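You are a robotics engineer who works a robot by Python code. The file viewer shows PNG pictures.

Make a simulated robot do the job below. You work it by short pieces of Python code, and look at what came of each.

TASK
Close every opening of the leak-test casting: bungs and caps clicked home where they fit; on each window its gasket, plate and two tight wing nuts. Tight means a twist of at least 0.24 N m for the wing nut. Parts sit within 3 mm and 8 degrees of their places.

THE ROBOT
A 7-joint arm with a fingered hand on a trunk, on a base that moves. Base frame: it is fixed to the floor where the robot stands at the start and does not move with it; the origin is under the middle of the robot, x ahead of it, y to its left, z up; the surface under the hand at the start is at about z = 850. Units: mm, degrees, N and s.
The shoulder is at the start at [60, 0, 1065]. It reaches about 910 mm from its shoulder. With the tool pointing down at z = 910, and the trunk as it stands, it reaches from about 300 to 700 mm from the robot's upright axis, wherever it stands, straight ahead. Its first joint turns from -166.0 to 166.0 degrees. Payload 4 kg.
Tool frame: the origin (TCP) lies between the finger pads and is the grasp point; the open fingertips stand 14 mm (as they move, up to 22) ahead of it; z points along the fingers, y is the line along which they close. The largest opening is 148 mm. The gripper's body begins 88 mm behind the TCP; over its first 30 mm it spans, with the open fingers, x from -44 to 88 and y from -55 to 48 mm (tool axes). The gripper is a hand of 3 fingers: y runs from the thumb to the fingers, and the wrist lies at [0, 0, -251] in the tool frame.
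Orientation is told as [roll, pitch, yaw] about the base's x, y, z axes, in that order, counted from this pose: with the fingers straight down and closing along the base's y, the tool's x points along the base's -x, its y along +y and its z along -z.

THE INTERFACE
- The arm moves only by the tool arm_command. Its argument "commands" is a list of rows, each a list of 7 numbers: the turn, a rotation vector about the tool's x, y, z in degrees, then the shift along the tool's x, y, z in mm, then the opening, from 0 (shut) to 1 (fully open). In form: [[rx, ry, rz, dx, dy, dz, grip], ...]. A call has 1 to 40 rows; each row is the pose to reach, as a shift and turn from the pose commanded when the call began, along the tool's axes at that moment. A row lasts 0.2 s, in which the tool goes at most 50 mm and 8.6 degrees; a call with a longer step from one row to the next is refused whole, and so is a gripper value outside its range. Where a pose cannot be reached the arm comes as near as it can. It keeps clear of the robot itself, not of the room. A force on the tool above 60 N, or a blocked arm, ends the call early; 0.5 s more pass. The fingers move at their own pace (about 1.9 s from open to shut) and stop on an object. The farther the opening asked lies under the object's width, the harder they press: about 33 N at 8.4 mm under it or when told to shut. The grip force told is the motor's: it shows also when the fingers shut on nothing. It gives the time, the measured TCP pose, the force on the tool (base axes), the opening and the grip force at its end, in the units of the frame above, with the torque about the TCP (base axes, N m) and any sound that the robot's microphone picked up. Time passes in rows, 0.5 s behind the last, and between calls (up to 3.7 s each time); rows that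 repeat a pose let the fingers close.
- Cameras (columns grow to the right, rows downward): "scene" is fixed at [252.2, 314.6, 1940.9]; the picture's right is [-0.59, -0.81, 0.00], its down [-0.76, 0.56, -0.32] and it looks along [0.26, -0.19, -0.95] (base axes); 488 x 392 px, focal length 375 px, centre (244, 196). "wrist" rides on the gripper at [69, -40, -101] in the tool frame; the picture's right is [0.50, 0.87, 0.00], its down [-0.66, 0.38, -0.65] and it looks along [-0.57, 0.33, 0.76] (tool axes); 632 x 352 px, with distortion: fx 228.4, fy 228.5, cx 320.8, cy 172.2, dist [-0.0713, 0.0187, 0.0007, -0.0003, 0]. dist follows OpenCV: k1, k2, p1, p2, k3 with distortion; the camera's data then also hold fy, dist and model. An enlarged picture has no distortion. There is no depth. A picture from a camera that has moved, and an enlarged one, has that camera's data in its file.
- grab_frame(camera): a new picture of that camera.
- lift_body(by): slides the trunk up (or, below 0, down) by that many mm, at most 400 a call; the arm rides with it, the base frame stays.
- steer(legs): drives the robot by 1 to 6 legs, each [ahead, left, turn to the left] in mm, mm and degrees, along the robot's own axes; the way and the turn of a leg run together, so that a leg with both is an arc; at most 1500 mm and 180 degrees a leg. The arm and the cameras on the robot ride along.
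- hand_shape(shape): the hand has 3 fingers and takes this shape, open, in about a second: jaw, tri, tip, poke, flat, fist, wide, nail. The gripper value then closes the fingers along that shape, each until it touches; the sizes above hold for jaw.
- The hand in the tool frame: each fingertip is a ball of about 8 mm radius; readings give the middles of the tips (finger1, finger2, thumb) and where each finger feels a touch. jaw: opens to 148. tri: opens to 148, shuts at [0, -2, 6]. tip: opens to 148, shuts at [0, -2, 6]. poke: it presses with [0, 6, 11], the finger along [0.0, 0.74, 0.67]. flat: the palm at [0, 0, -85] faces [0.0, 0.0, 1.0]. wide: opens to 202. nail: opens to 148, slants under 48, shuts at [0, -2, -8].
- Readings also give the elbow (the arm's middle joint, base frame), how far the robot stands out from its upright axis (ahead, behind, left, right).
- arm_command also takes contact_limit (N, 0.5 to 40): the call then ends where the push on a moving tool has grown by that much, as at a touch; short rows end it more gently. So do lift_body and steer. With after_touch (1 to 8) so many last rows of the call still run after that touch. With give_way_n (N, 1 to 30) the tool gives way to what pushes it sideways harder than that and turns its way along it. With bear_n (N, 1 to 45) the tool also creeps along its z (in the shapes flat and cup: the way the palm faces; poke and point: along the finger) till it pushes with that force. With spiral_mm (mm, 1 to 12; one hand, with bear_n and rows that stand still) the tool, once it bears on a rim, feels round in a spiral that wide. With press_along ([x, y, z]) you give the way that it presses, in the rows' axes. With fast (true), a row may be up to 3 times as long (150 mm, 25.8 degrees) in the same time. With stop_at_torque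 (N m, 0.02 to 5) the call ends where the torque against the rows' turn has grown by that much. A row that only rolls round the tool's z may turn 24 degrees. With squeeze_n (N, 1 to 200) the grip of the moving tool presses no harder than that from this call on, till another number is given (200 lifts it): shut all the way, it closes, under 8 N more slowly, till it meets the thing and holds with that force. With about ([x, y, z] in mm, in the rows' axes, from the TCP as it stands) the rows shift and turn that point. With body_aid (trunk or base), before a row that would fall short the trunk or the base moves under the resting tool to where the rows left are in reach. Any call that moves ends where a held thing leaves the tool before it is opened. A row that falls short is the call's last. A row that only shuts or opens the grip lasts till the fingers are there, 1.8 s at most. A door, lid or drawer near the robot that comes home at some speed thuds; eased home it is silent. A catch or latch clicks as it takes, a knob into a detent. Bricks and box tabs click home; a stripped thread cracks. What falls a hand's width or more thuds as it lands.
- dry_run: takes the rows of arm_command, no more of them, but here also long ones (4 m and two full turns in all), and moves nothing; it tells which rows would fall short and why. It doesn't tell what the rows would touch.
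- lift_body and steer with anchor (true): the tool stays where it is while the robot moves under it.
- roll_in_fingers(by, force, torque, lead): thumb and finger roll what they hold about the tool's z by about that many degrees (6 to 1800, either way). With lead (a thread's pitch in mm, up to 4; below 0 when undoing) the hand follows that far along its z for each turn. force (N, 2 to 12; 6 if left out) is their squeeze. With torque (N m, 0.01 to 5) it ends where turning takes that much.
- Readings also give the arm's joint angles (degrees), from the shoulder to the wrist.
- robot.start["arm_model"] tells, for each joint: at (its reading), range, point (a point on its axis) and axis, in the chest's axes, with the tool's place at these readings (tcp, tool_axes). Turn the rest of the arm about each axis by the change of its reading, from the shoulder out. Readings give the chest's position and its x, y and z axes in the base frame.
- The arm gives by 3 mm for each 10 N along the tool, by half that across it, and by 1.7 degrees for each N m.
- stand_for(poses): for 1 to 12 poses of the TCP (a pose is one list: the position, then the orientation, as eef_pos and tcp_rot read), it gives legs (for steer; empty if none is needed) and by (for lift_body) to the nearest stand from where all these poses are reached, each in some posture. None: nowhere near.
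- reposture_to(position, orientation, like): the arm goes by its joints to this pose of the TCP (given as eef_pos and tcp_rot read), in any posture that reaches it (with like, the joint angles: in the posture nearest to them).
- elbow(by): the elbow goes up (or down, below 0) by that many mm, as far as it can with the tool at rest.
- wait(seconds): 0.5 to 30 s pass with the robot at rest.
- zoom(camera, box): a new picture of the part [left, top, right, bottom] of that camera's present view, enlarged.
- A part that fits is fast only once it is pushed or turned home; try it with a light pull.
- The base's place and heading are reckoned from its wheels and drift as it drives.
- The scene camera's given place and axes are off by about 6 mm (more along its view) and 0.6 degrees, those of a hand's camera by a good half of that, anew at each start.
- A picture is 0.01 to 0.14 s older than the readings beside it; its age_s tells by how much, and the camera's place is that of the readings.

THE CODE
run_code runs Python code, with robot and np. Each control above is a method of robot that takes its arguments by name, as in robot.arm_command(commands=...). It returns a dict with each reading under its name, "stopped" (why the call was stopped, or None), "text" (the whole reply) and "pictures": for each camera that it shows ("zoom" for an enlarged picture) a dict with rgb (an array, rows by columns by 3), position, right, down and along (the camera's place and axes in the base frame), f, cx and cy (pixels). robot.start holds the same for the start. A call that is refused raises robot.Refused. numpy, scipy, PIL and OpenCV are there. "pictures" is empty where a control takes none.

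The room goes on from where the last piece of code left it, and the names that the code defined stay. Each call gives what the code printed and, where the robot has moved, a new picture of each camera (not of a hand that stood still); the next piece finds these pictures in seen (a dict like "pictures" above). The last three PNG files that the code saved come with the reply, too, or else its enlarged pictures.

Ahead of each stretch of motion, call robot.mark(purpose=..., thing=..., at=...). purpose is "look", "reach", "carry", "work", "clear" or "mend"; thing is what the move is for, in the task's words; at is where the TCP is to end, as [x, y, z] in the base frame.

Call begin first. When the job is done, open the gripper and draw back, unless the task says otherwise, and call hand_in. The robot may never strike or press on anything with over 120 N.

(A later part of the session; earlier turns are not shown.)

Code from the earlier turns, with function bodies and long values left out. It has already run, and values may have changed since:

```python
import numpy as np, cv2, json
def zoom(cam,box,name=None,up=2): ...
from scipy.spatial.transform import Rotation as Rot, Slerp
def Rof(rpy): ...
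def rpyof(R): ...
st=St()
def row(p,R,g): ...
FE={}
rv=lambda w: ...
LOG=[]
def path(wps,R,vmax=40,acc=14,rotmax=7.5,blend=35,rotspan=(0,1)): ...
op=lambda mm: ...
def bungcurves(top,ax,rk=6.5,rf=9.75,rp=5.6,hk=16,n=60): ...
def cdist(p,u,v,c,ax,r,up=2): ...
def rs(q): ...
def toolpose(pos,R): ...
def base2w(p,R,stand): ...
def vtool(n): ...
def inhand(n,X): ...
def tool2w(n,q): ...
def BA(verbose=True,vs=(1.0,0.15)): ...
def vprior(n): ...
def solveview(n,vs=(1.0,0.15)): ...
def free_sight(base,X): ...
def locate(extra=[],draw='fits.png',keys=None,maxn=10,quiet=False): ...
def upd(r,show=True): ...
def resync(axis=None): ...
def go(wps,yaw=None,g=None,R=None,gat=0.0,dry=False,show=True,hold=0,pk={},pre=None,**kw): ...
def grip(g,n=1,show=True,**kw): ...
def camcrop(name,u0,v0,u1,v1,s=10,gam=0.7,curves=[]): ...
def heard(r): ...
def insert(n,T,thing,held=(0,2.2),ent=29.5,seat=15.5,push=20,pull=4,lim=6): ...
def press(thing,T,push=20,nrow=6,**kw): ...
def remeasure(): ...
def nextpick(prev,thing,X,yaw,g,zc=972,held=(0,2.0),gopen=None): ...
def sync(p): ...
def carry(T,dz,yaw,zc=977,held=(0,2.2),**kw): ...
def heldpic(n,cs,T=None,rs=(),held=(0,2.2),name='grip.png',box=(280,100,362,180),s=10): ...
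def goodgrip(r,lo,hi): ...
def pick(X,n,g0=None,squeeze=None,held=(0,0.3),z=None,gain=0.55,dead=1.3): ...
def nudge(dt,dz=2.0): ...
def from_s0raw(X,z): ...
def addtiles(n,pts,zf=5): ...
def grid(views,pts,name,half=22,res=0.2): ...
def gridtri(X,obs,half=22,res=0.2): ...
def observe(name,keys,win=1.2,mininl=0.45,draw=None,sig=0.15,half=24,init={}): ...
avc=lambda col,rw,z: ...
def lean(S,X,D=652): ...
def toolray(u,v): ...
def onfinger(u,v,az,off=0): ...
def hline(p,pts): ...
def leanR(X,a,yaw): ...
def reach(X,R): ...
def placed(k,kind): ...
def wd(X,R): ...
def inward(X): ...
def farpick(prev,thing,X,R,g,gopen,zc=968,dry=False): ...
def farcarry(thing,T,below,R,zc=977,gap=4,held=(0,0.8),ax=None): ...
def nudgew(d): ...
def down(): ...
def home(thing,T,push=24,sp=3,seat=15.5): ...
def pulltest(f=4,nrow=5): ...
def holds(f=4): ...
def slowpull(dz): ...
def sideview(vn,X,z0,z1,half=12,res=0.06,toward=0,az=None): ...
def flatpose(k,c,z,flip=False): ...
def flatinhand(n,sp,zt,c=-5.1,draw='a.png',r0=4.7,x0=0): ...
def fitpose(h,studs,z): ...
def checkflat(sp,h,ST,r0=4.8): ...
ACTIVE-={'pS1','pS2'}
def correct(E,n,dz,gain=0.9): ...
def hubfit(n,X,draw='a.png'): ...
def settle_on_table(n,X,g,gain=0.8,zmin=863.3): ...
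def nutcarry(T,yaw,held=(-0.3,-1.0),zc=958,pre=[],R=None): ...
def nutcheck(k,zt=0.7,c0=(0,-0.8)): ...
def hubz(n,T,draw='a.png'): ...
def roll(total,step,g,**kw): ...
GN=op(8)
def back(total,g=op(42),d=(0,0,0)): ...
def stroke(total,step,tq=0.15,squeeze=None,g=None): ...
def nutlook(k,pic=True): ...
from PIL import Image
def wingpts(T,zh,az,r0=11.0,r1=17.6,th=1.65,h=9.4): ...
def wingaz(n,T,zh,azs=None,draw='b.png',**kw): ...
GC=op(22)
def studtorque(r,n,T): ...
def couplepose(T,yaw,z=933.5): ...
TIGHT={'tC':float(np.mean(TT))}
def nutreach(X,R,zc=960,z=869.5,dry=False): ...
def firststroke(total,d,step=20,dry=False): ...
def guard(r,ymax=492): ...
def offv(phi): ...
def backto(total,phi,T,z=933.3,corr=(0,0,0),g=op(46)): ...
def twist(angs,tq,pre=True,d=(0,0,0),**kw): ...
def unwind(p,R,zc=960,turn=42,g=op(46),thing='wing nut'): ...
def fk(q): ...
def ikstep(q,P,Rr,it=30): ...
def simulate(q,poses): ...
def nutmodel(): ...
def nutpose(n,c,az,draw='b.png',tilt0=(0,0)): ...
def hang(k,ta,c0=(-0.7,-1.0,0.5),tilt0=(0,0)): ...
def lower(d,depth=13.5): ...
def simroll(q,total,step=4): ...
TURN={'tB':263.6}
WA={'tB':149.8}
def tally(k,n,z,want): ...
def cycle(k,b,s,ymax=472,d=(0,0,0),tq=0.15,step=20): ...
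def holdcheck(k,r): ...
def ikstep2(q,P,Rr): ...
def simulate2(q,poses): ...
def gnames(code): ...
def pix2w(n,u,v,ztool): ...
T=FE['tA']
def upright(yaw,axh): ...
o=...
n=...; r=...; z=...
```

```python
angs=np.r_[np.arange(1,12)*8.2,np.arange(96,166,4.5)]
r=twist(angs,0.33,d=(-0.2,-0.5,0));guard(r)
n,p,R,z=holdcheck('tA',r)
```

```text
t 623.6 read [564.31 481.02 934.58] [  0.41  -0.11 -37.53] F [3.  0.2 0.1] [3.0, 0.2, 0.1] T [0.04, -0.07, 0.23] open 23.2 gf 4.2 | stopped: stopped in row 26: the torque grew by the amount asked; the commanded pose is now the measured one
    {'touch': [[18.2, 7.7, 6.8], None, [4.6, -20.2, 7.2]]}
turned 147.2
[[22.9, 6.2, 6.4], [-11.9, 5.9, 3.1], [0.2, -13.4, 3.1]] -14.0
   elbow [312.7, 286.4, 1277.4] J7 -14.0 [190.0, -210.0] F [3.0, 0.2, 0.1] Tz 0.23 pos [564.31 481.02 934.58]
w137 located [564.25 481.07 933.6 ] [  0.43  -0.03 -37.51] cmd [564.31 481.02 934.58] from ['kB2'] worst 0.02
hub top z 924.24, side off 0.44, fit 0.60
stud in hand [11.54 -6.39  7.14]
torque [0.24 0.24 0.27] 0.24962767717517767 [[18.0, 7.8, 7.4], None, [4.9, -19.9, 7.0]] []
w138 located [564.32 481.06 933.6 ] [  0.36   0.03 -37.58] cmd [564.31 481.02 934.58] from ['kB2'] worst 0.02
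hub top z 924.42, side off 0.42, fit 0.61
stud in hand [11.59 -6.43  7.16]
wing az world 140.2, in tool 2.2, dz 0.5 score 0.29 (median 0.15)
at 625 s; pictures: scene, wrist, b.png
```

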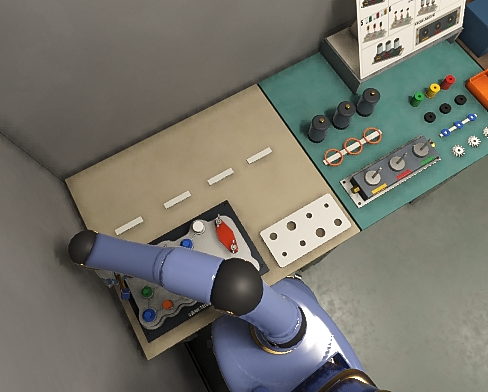

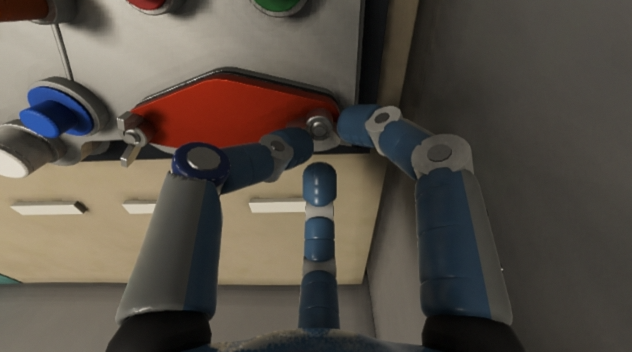

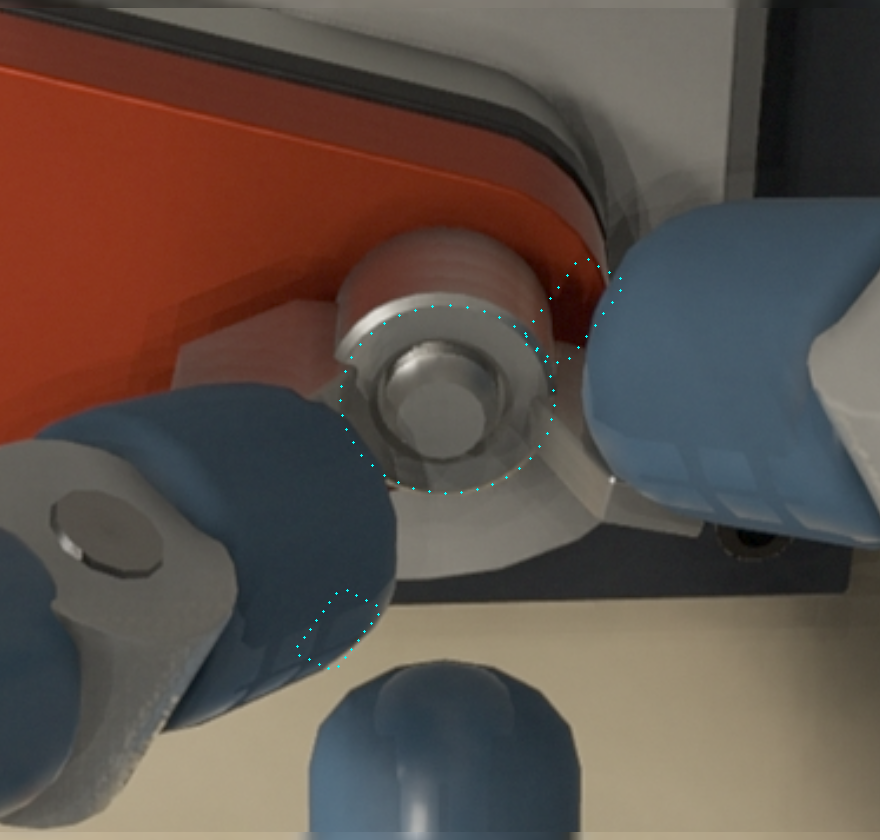

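```python
a0,ta0=wingaz(n,T,924.2,azs=np.arange(55,85,1.0),draw='a.png')
oh=inhand(n,T);oh[2]=0;st.p=(p+st.m)/2
rows=[[0,0,float(a_),0,0,0,float(GC)] for a_ in(2.5,5,7.5,10)]
Cc=st.p+st.R@oh;y0=rpyof(st.R)[2]
r=robot.arm_command(commands=rows,about=[float(v) for v in oh],stop_at_torque=0.11);upd(r)
if r['stopped']: st.p=st.m.copy();st.R=st.mR.copy()
else: st.R=st.R@rv(np.array([0,0,10.]));st.p=Cc-st.R@oh
print(r['fingertips'])
n,p,R,z=holdcheck('tA',r);wingaz(n,T,924.2,azs=np.arange(45,85,1.0))
```

```text
wing az world 70.5, in tool 71.9, dz -0.5 score 0.26 (median 0.16)
t 626.0 read [564.41 478.42 934.78] [  0.71  -0.11 -44.63] F [ 0.5 -0.8  1.1] [0.5, -0.8, 1.1] T [0.0, 0.0, 0.28] open 21.9 gf 3.7 | stopped: stopped in row 4: the torque grew by the amount asked; the commanded pose is now the measured one
    {'touch': [[21.2, 6.4, 7.0], None, [4.0, -19.1, 6.9]]}
[[26.2, 4.4, 6.7], [-11.8, 7.3, 2.1], [-0.6, -12.2, 3.2]]
w139 located [565.1 479.  934.1] [  0.72  -0.1  -44.64] cmd [564.41 478.42 934.78] from ['kB2'] worst 0.07
hub top z 924.52, side off 0.23, fit 0.59
stud in hand [12.73 -6.94  7.59]
torque [0.27 0.24 0.24] 0.25069287181888367 [[21.7, 6.9, 7.2], None, [5.1, -18.7, 6.7]] []
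w140 located [565.07 479.12 933.8 ] [  0.68  -0.07 -44.67] cmd [564.41 478.42 934.78] from ['kB2'] worst 0.02
hub top z 924.18, side off 0.19, fit 0.60
stud in hand [12.62 -7.    7.3 ]
wing az world 137.2, in tool 178.1, dz 0.5 score 0.30 (median 0.16)
wing az world 72.2, in tool 63.1, dz 0.5 score 0.24 (median 0.16)
at 627 s; pictures: scene, wrist, a.png, b.png
```

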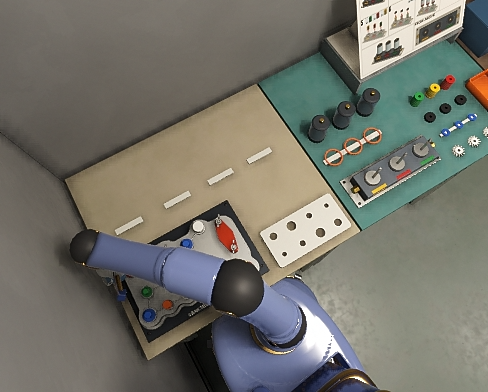

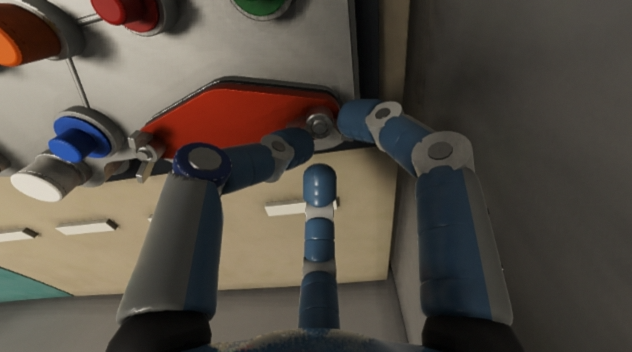

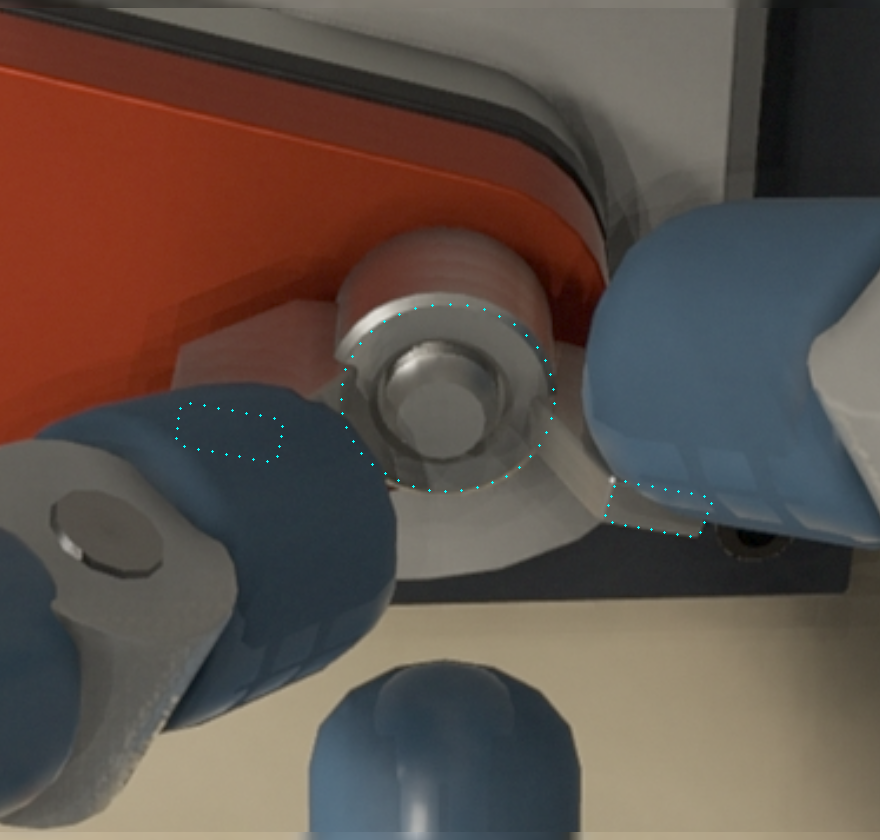

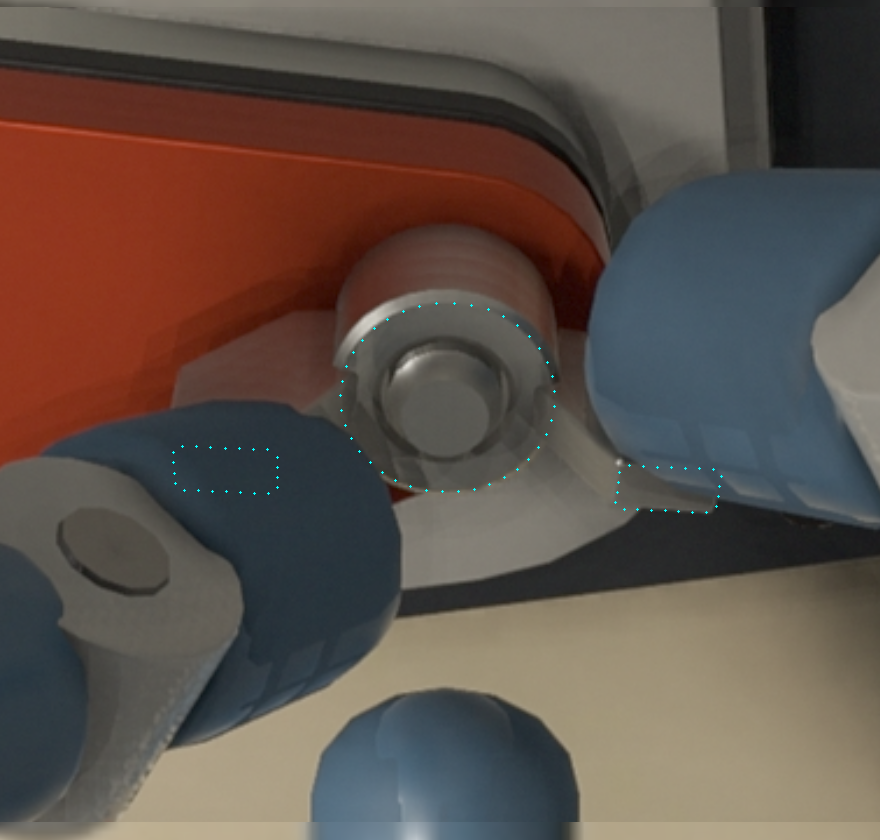

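```python
st.p=(st.p+p+st.m)/3;st.R=Rot.from_matrix([st.R,R,st.mR]).mean().as_matrix()
oh=inhand(n,T);oh[2]=0;Cc=st.p+st.R@oh;y0=rpyof(st.R)[2];rows=[]
for a_,w_,h_,dy_,gg in[(7,.3,0,0,GC),(14.5,.65,0,0,GC),(22,1,0,0,GC),(29.5,1,0,0,GC),(37,1,3,0,op(40)),(44,1,13,0,op(40)),(50,1,30,-2,op(40)),(54,1,48,-10,op(40)),(56,1,58,-20,op(40))]:
    Rr=Rof([0,0,y0+a_]);P_=Cc-Rr@(oh*(1-w_)+offv(330)*w_)+[0,dy_,h_];rows.append(row(P_,Rr,gg))
tx=robot.dry_run(commands=rows)['text'];print(tx,P_)
if tx.startswith('every row'):
    robot.mark(purpose='clear',thing='wing nut',at=[float(v) for v in P_])
    r=robot.arm_command(commands=rows);st.p,st.R,st.g=P_,Rr,op(40);upd(r);guard(r)
    n,p,R=locate(extra=[T+[0,0,2],FE['tB']],draw=None,keys=ACTIVE-{'kY2','tA'});hubz(n,T,draw=None);wingaz(n,T,924.2,azs=np.arange(55,90,1.0));wingaz(n,FE['tB'],924.3,draw='a.png',azs=np.arange(125,160,1.0))
```

```text
every row is in reach
fingertips at the last pose, as now bent (base frame): [[529.0, 466.0, 985.0], [567.0, 475.0, 988.0], [557.0, 454.0, 989.0]] [557.9  468.82 992.28]
t 629.3 read [558.59 469.13 994.18] [-0.2   0.09 10.87] F [ 0.7  0.  -0.2] [0.7, 0.0, -0.2] T [-0.04, -0.02, -0.03] open 40.9 gf 0.0 | stopped: 
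   elbow [299.4, 272.9, 1287.0] J7 -62.8 [240.0, -110.0] F [0.7, 0.0, -0.2] Tz -0.03 pos [558.59 469.13 994.18]
w141 located [558.18 469.77 993.64] [-0.18  0.04 10.88] cmd [557.9  468.82 992.28] from ['kG1'] worst 0.01
hub top z 925.37, side off 0.14, fit 0.58
wing az world 72.0, in tool 118.9, dz 0.0 score 0.36 (median 0.18)
wing az world 156.0, in tool 34.9, dz -0.9 score 0.12 (median 0.00)
at 629 s; pictures: scene, wrist, b.png, a.png
```

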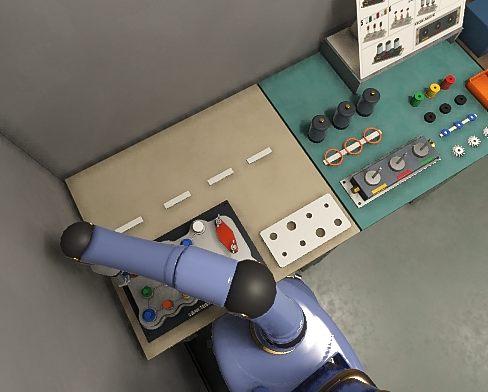

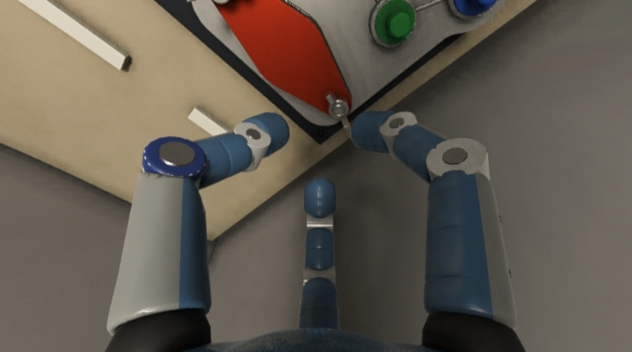

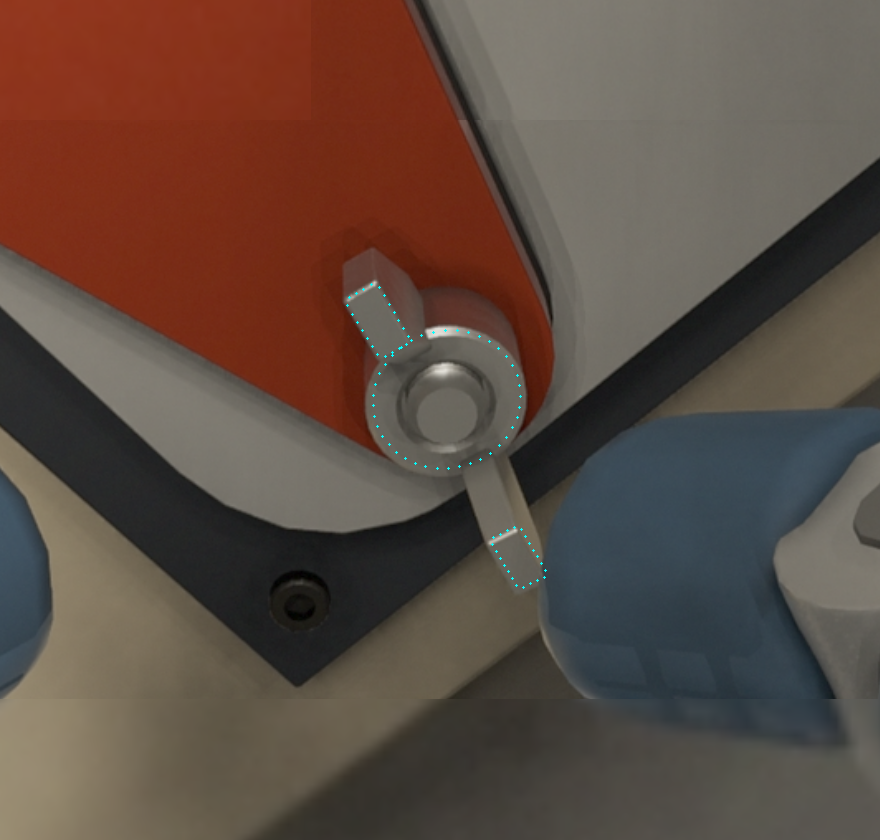

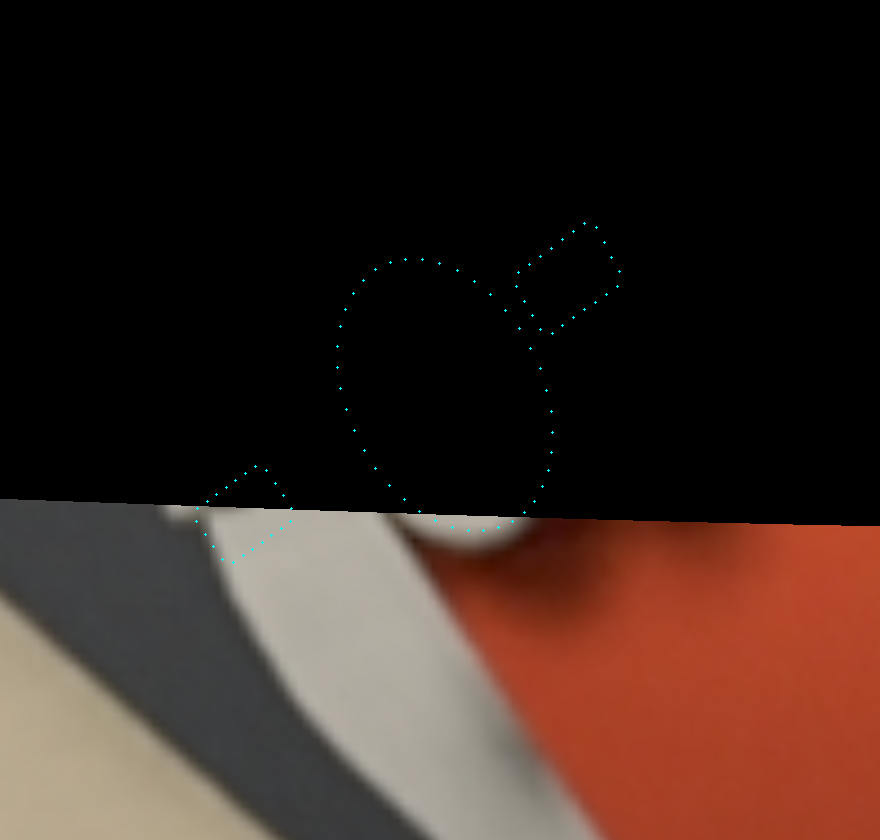

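```python
Qe=np.array([560.,70,1060]);Re=Rof([0,0,60]);wps=[[558,380,1040],Qe];pk=dict(blend=60,acc=10)
S=simulate2(st.last['joint angles'],path(wps,Re,**pk));print(S[-1].round(0),S[:,8].max())
tx=go(wps,R=Re,g=1.0,gat=0.3,pk=pk,dry=True)[0];print(tx)
if tx.startswith('every row'):
    robot.mark(purpose='clear',thing='leak-test casting',at=[float(v) for v in Qe])
    r=go(wps,R=Re,g=1.0,gat=0.3,pk=pk);guard(r)
    zoom('scene',[105,195,285,345],'a.png',up=2)
    Image.fromarray(robot.grab_frame(camera='wrist')['pictures']['wrist']['rgb']).resize((1264,704),Image.LANCZOS).save('b.png')
print(TIGHT,[(L['t'],L[q_]) for L in LOG for q_ in L if 'sound' in q_])
```

```text
[  19.    5.   -7.   89.    1.   86. -175.  266.  209. 1297.] 271.32435502273006
every row is in reach
fingertips at the last pose, as now bent (base frame): [[530.0, 54.0, 1054.0], [554.0, 95.0, 1054.0], [578.0, 53.0, 1054.0]]
t 632.9 read [ 555.79   69.83 1060.09] [-0.21  0.3  59.37] F [-0.3  0.2  0.2] [-0.3, 0.2, 0.2] T [0.03, 0.02, 0.0] open 148.1 gf 0.0 | stopped: 
   elbow [252.8, 192.4, 1295.4] J7 -172.2 [340.0, 0.0] F [-0.3, 0.2, 0.2] Tz 0.0 pos [ 555.79   69.83 1060.09]
{'tC': 0.3932451978815261, 'tD': 0.3312729172153892, 'tB': 0.3619269539707311, 'tA': 0.25069287181888367} []
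at 633 s; pictures: scene, wrist, a.png, b.png
```

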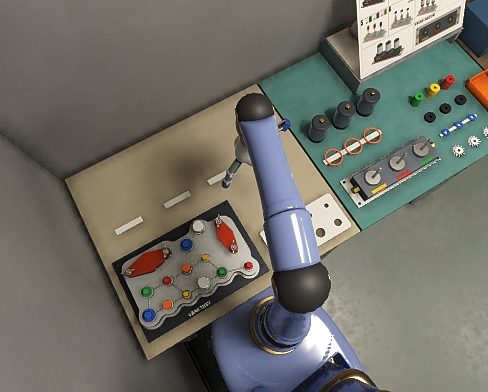

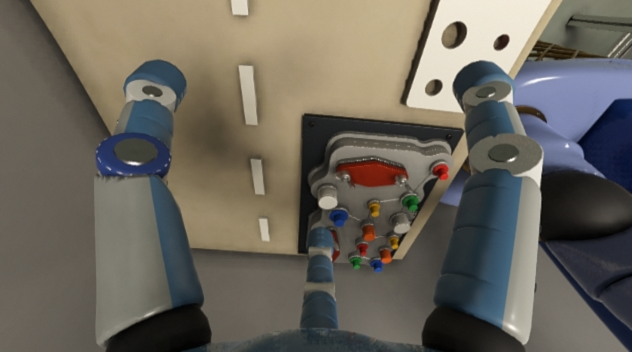

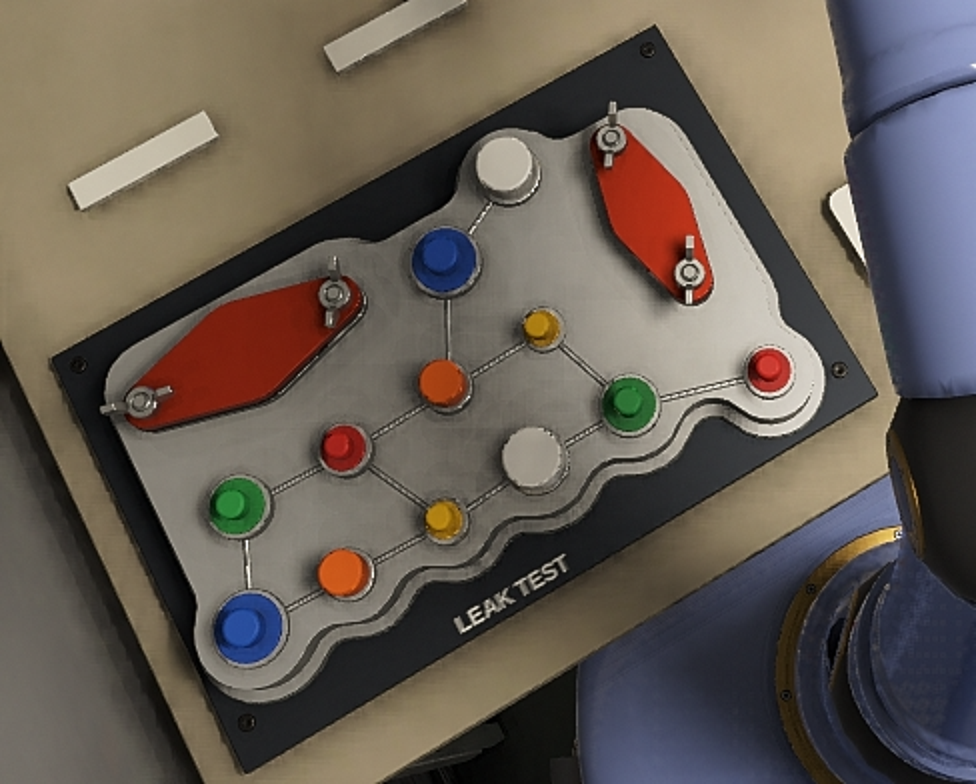

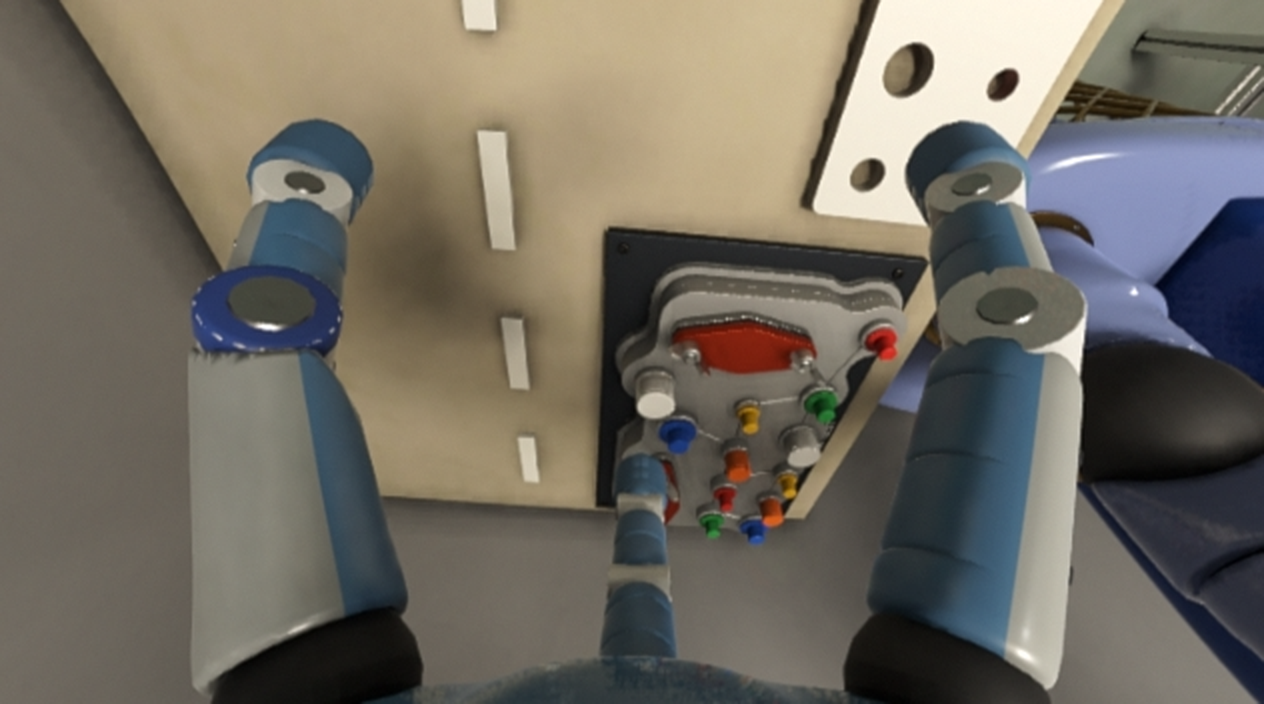

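```python
ks=set()
for L in LOG: ks|=set(L)
print(ks)
for L in LOG:
    for ln in L['text'].split('\n'):
        if any(w in ln.lower() for w in('click','crack','thud','sound','heard','snap')): print(L['t'],ln[:140])
zoom('wrist',[295,122,475,280],'a.png',up=2)
s0=robot.start['pictures']['scene']['rgb'];s1=robot.grab_frame(camera='scene')['pictures']['scene']['rgb']
Image.fromarray(np.hstack([s0,s1])).resize((1708,686),Image.LANCZOS).save('b.png')
```

```text
{'text', 'mean force', 'the tool went since the first touch', 'stopped in row 4', 'stopped in row 10', 'stopped in row 19', 'stopped in row 9', 'gripper_force', 'stopped in row 8', 'robot x, y, heading', 't', 'stopped in row 5', 'stopped in row 26', 'touch', 'stopped in row 7', 'shape', 'opening', 'wrist_force', 'fingertips', 'heard', 'tcp_rot', 'stopped in row 3', 'elbow', 'stopped in row 2', "joints allow a turn about the tool's z of", 'stopped in row 6', 'eef_pos', 'torque', 'stopped', 'stopped in row 12', 'stands out', 'stopped in row 21', 'chest axes', 'joint angles', 'chest position', 'stopped in row 15', 'trunk travel left (down, up)'}
13.9 heard: snap
31.3 heard: snap
52.2 heard: snap
66.5 heard: snap
84.0 heard: snap
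99.5 heard: snap
113.4 heard: snap
139.8 heard: snap
141.1 heard: pop
145.7 heard: snap
162.2 heard: snap
178.1 heard: snap
196.0 heard: snap
214.2 heard: snap
215.4 heard: pop
221.8 heard: snap
223.2 heard: pop
230.8 heard: snap
at 633 s; pictures: a.png, b.png
```

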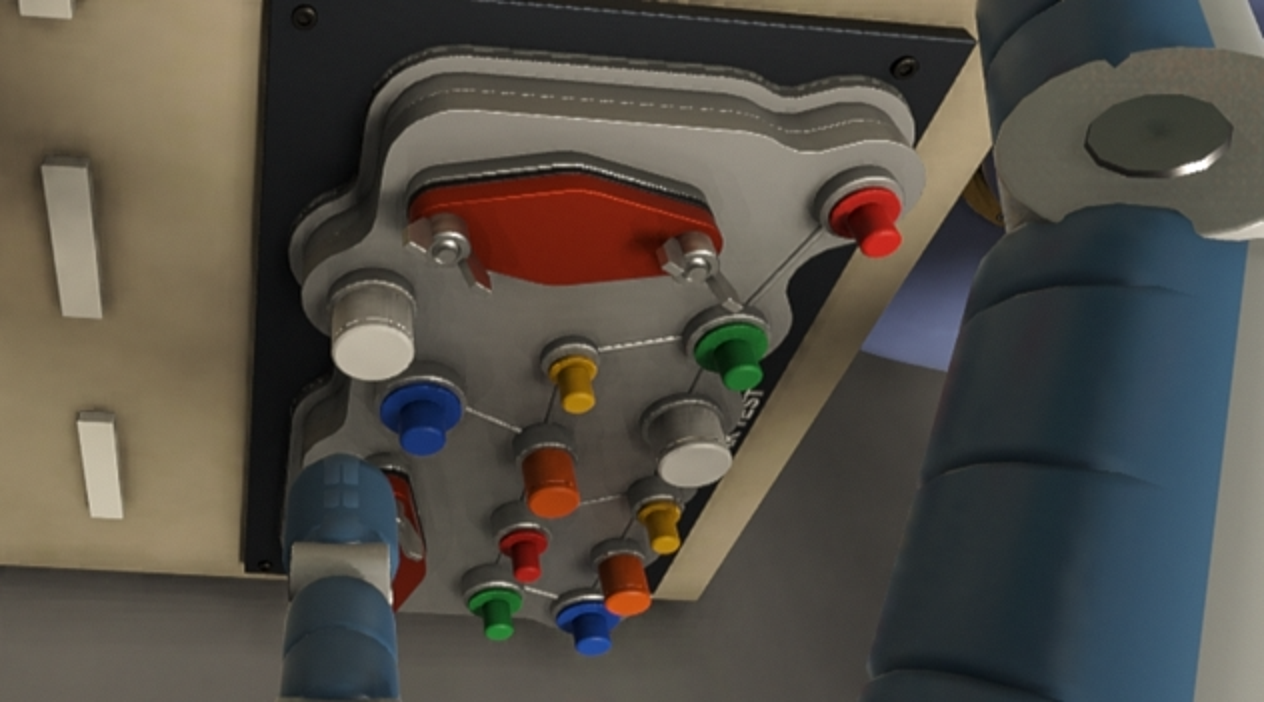

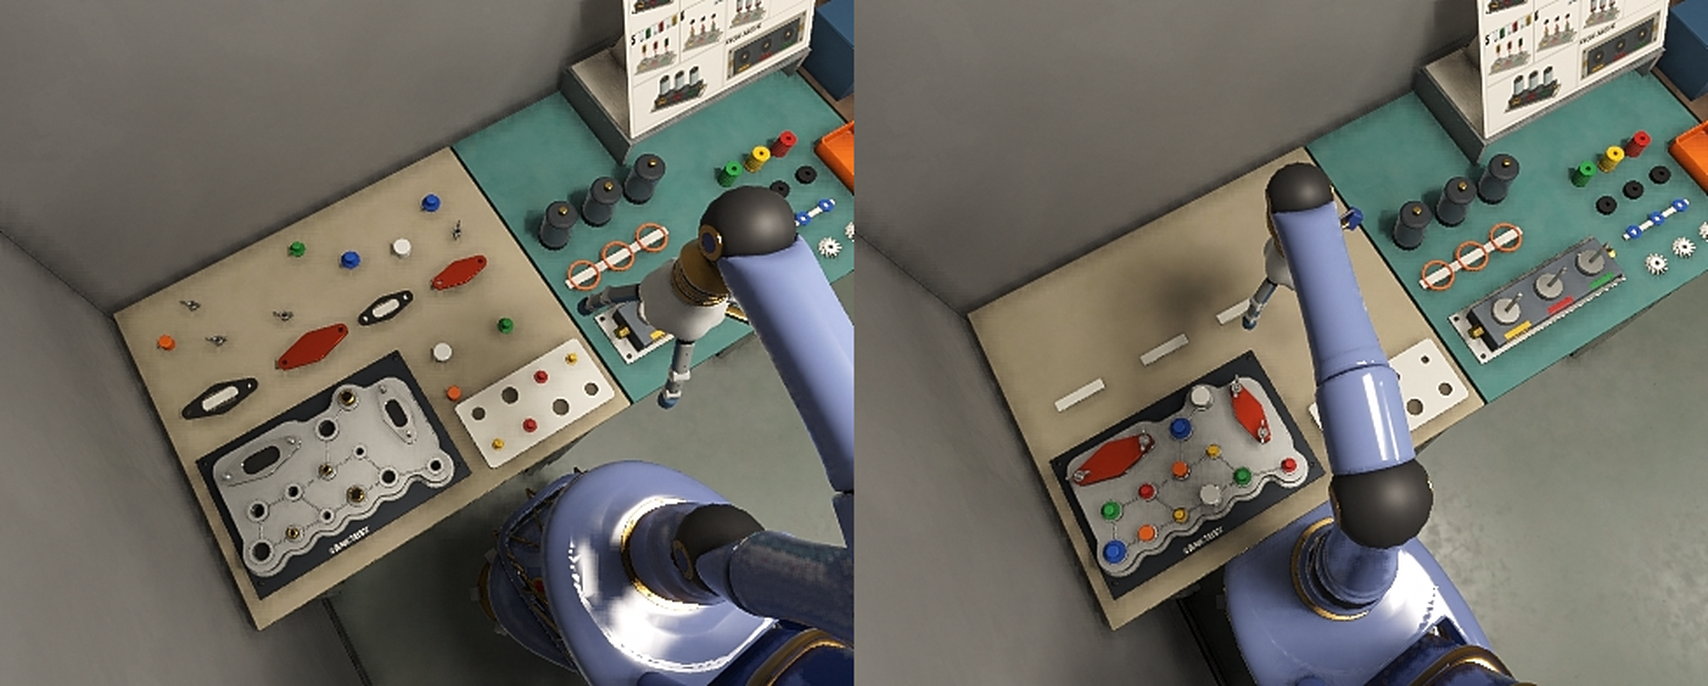

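Request:
hand_in()

```text
Handed in.
```

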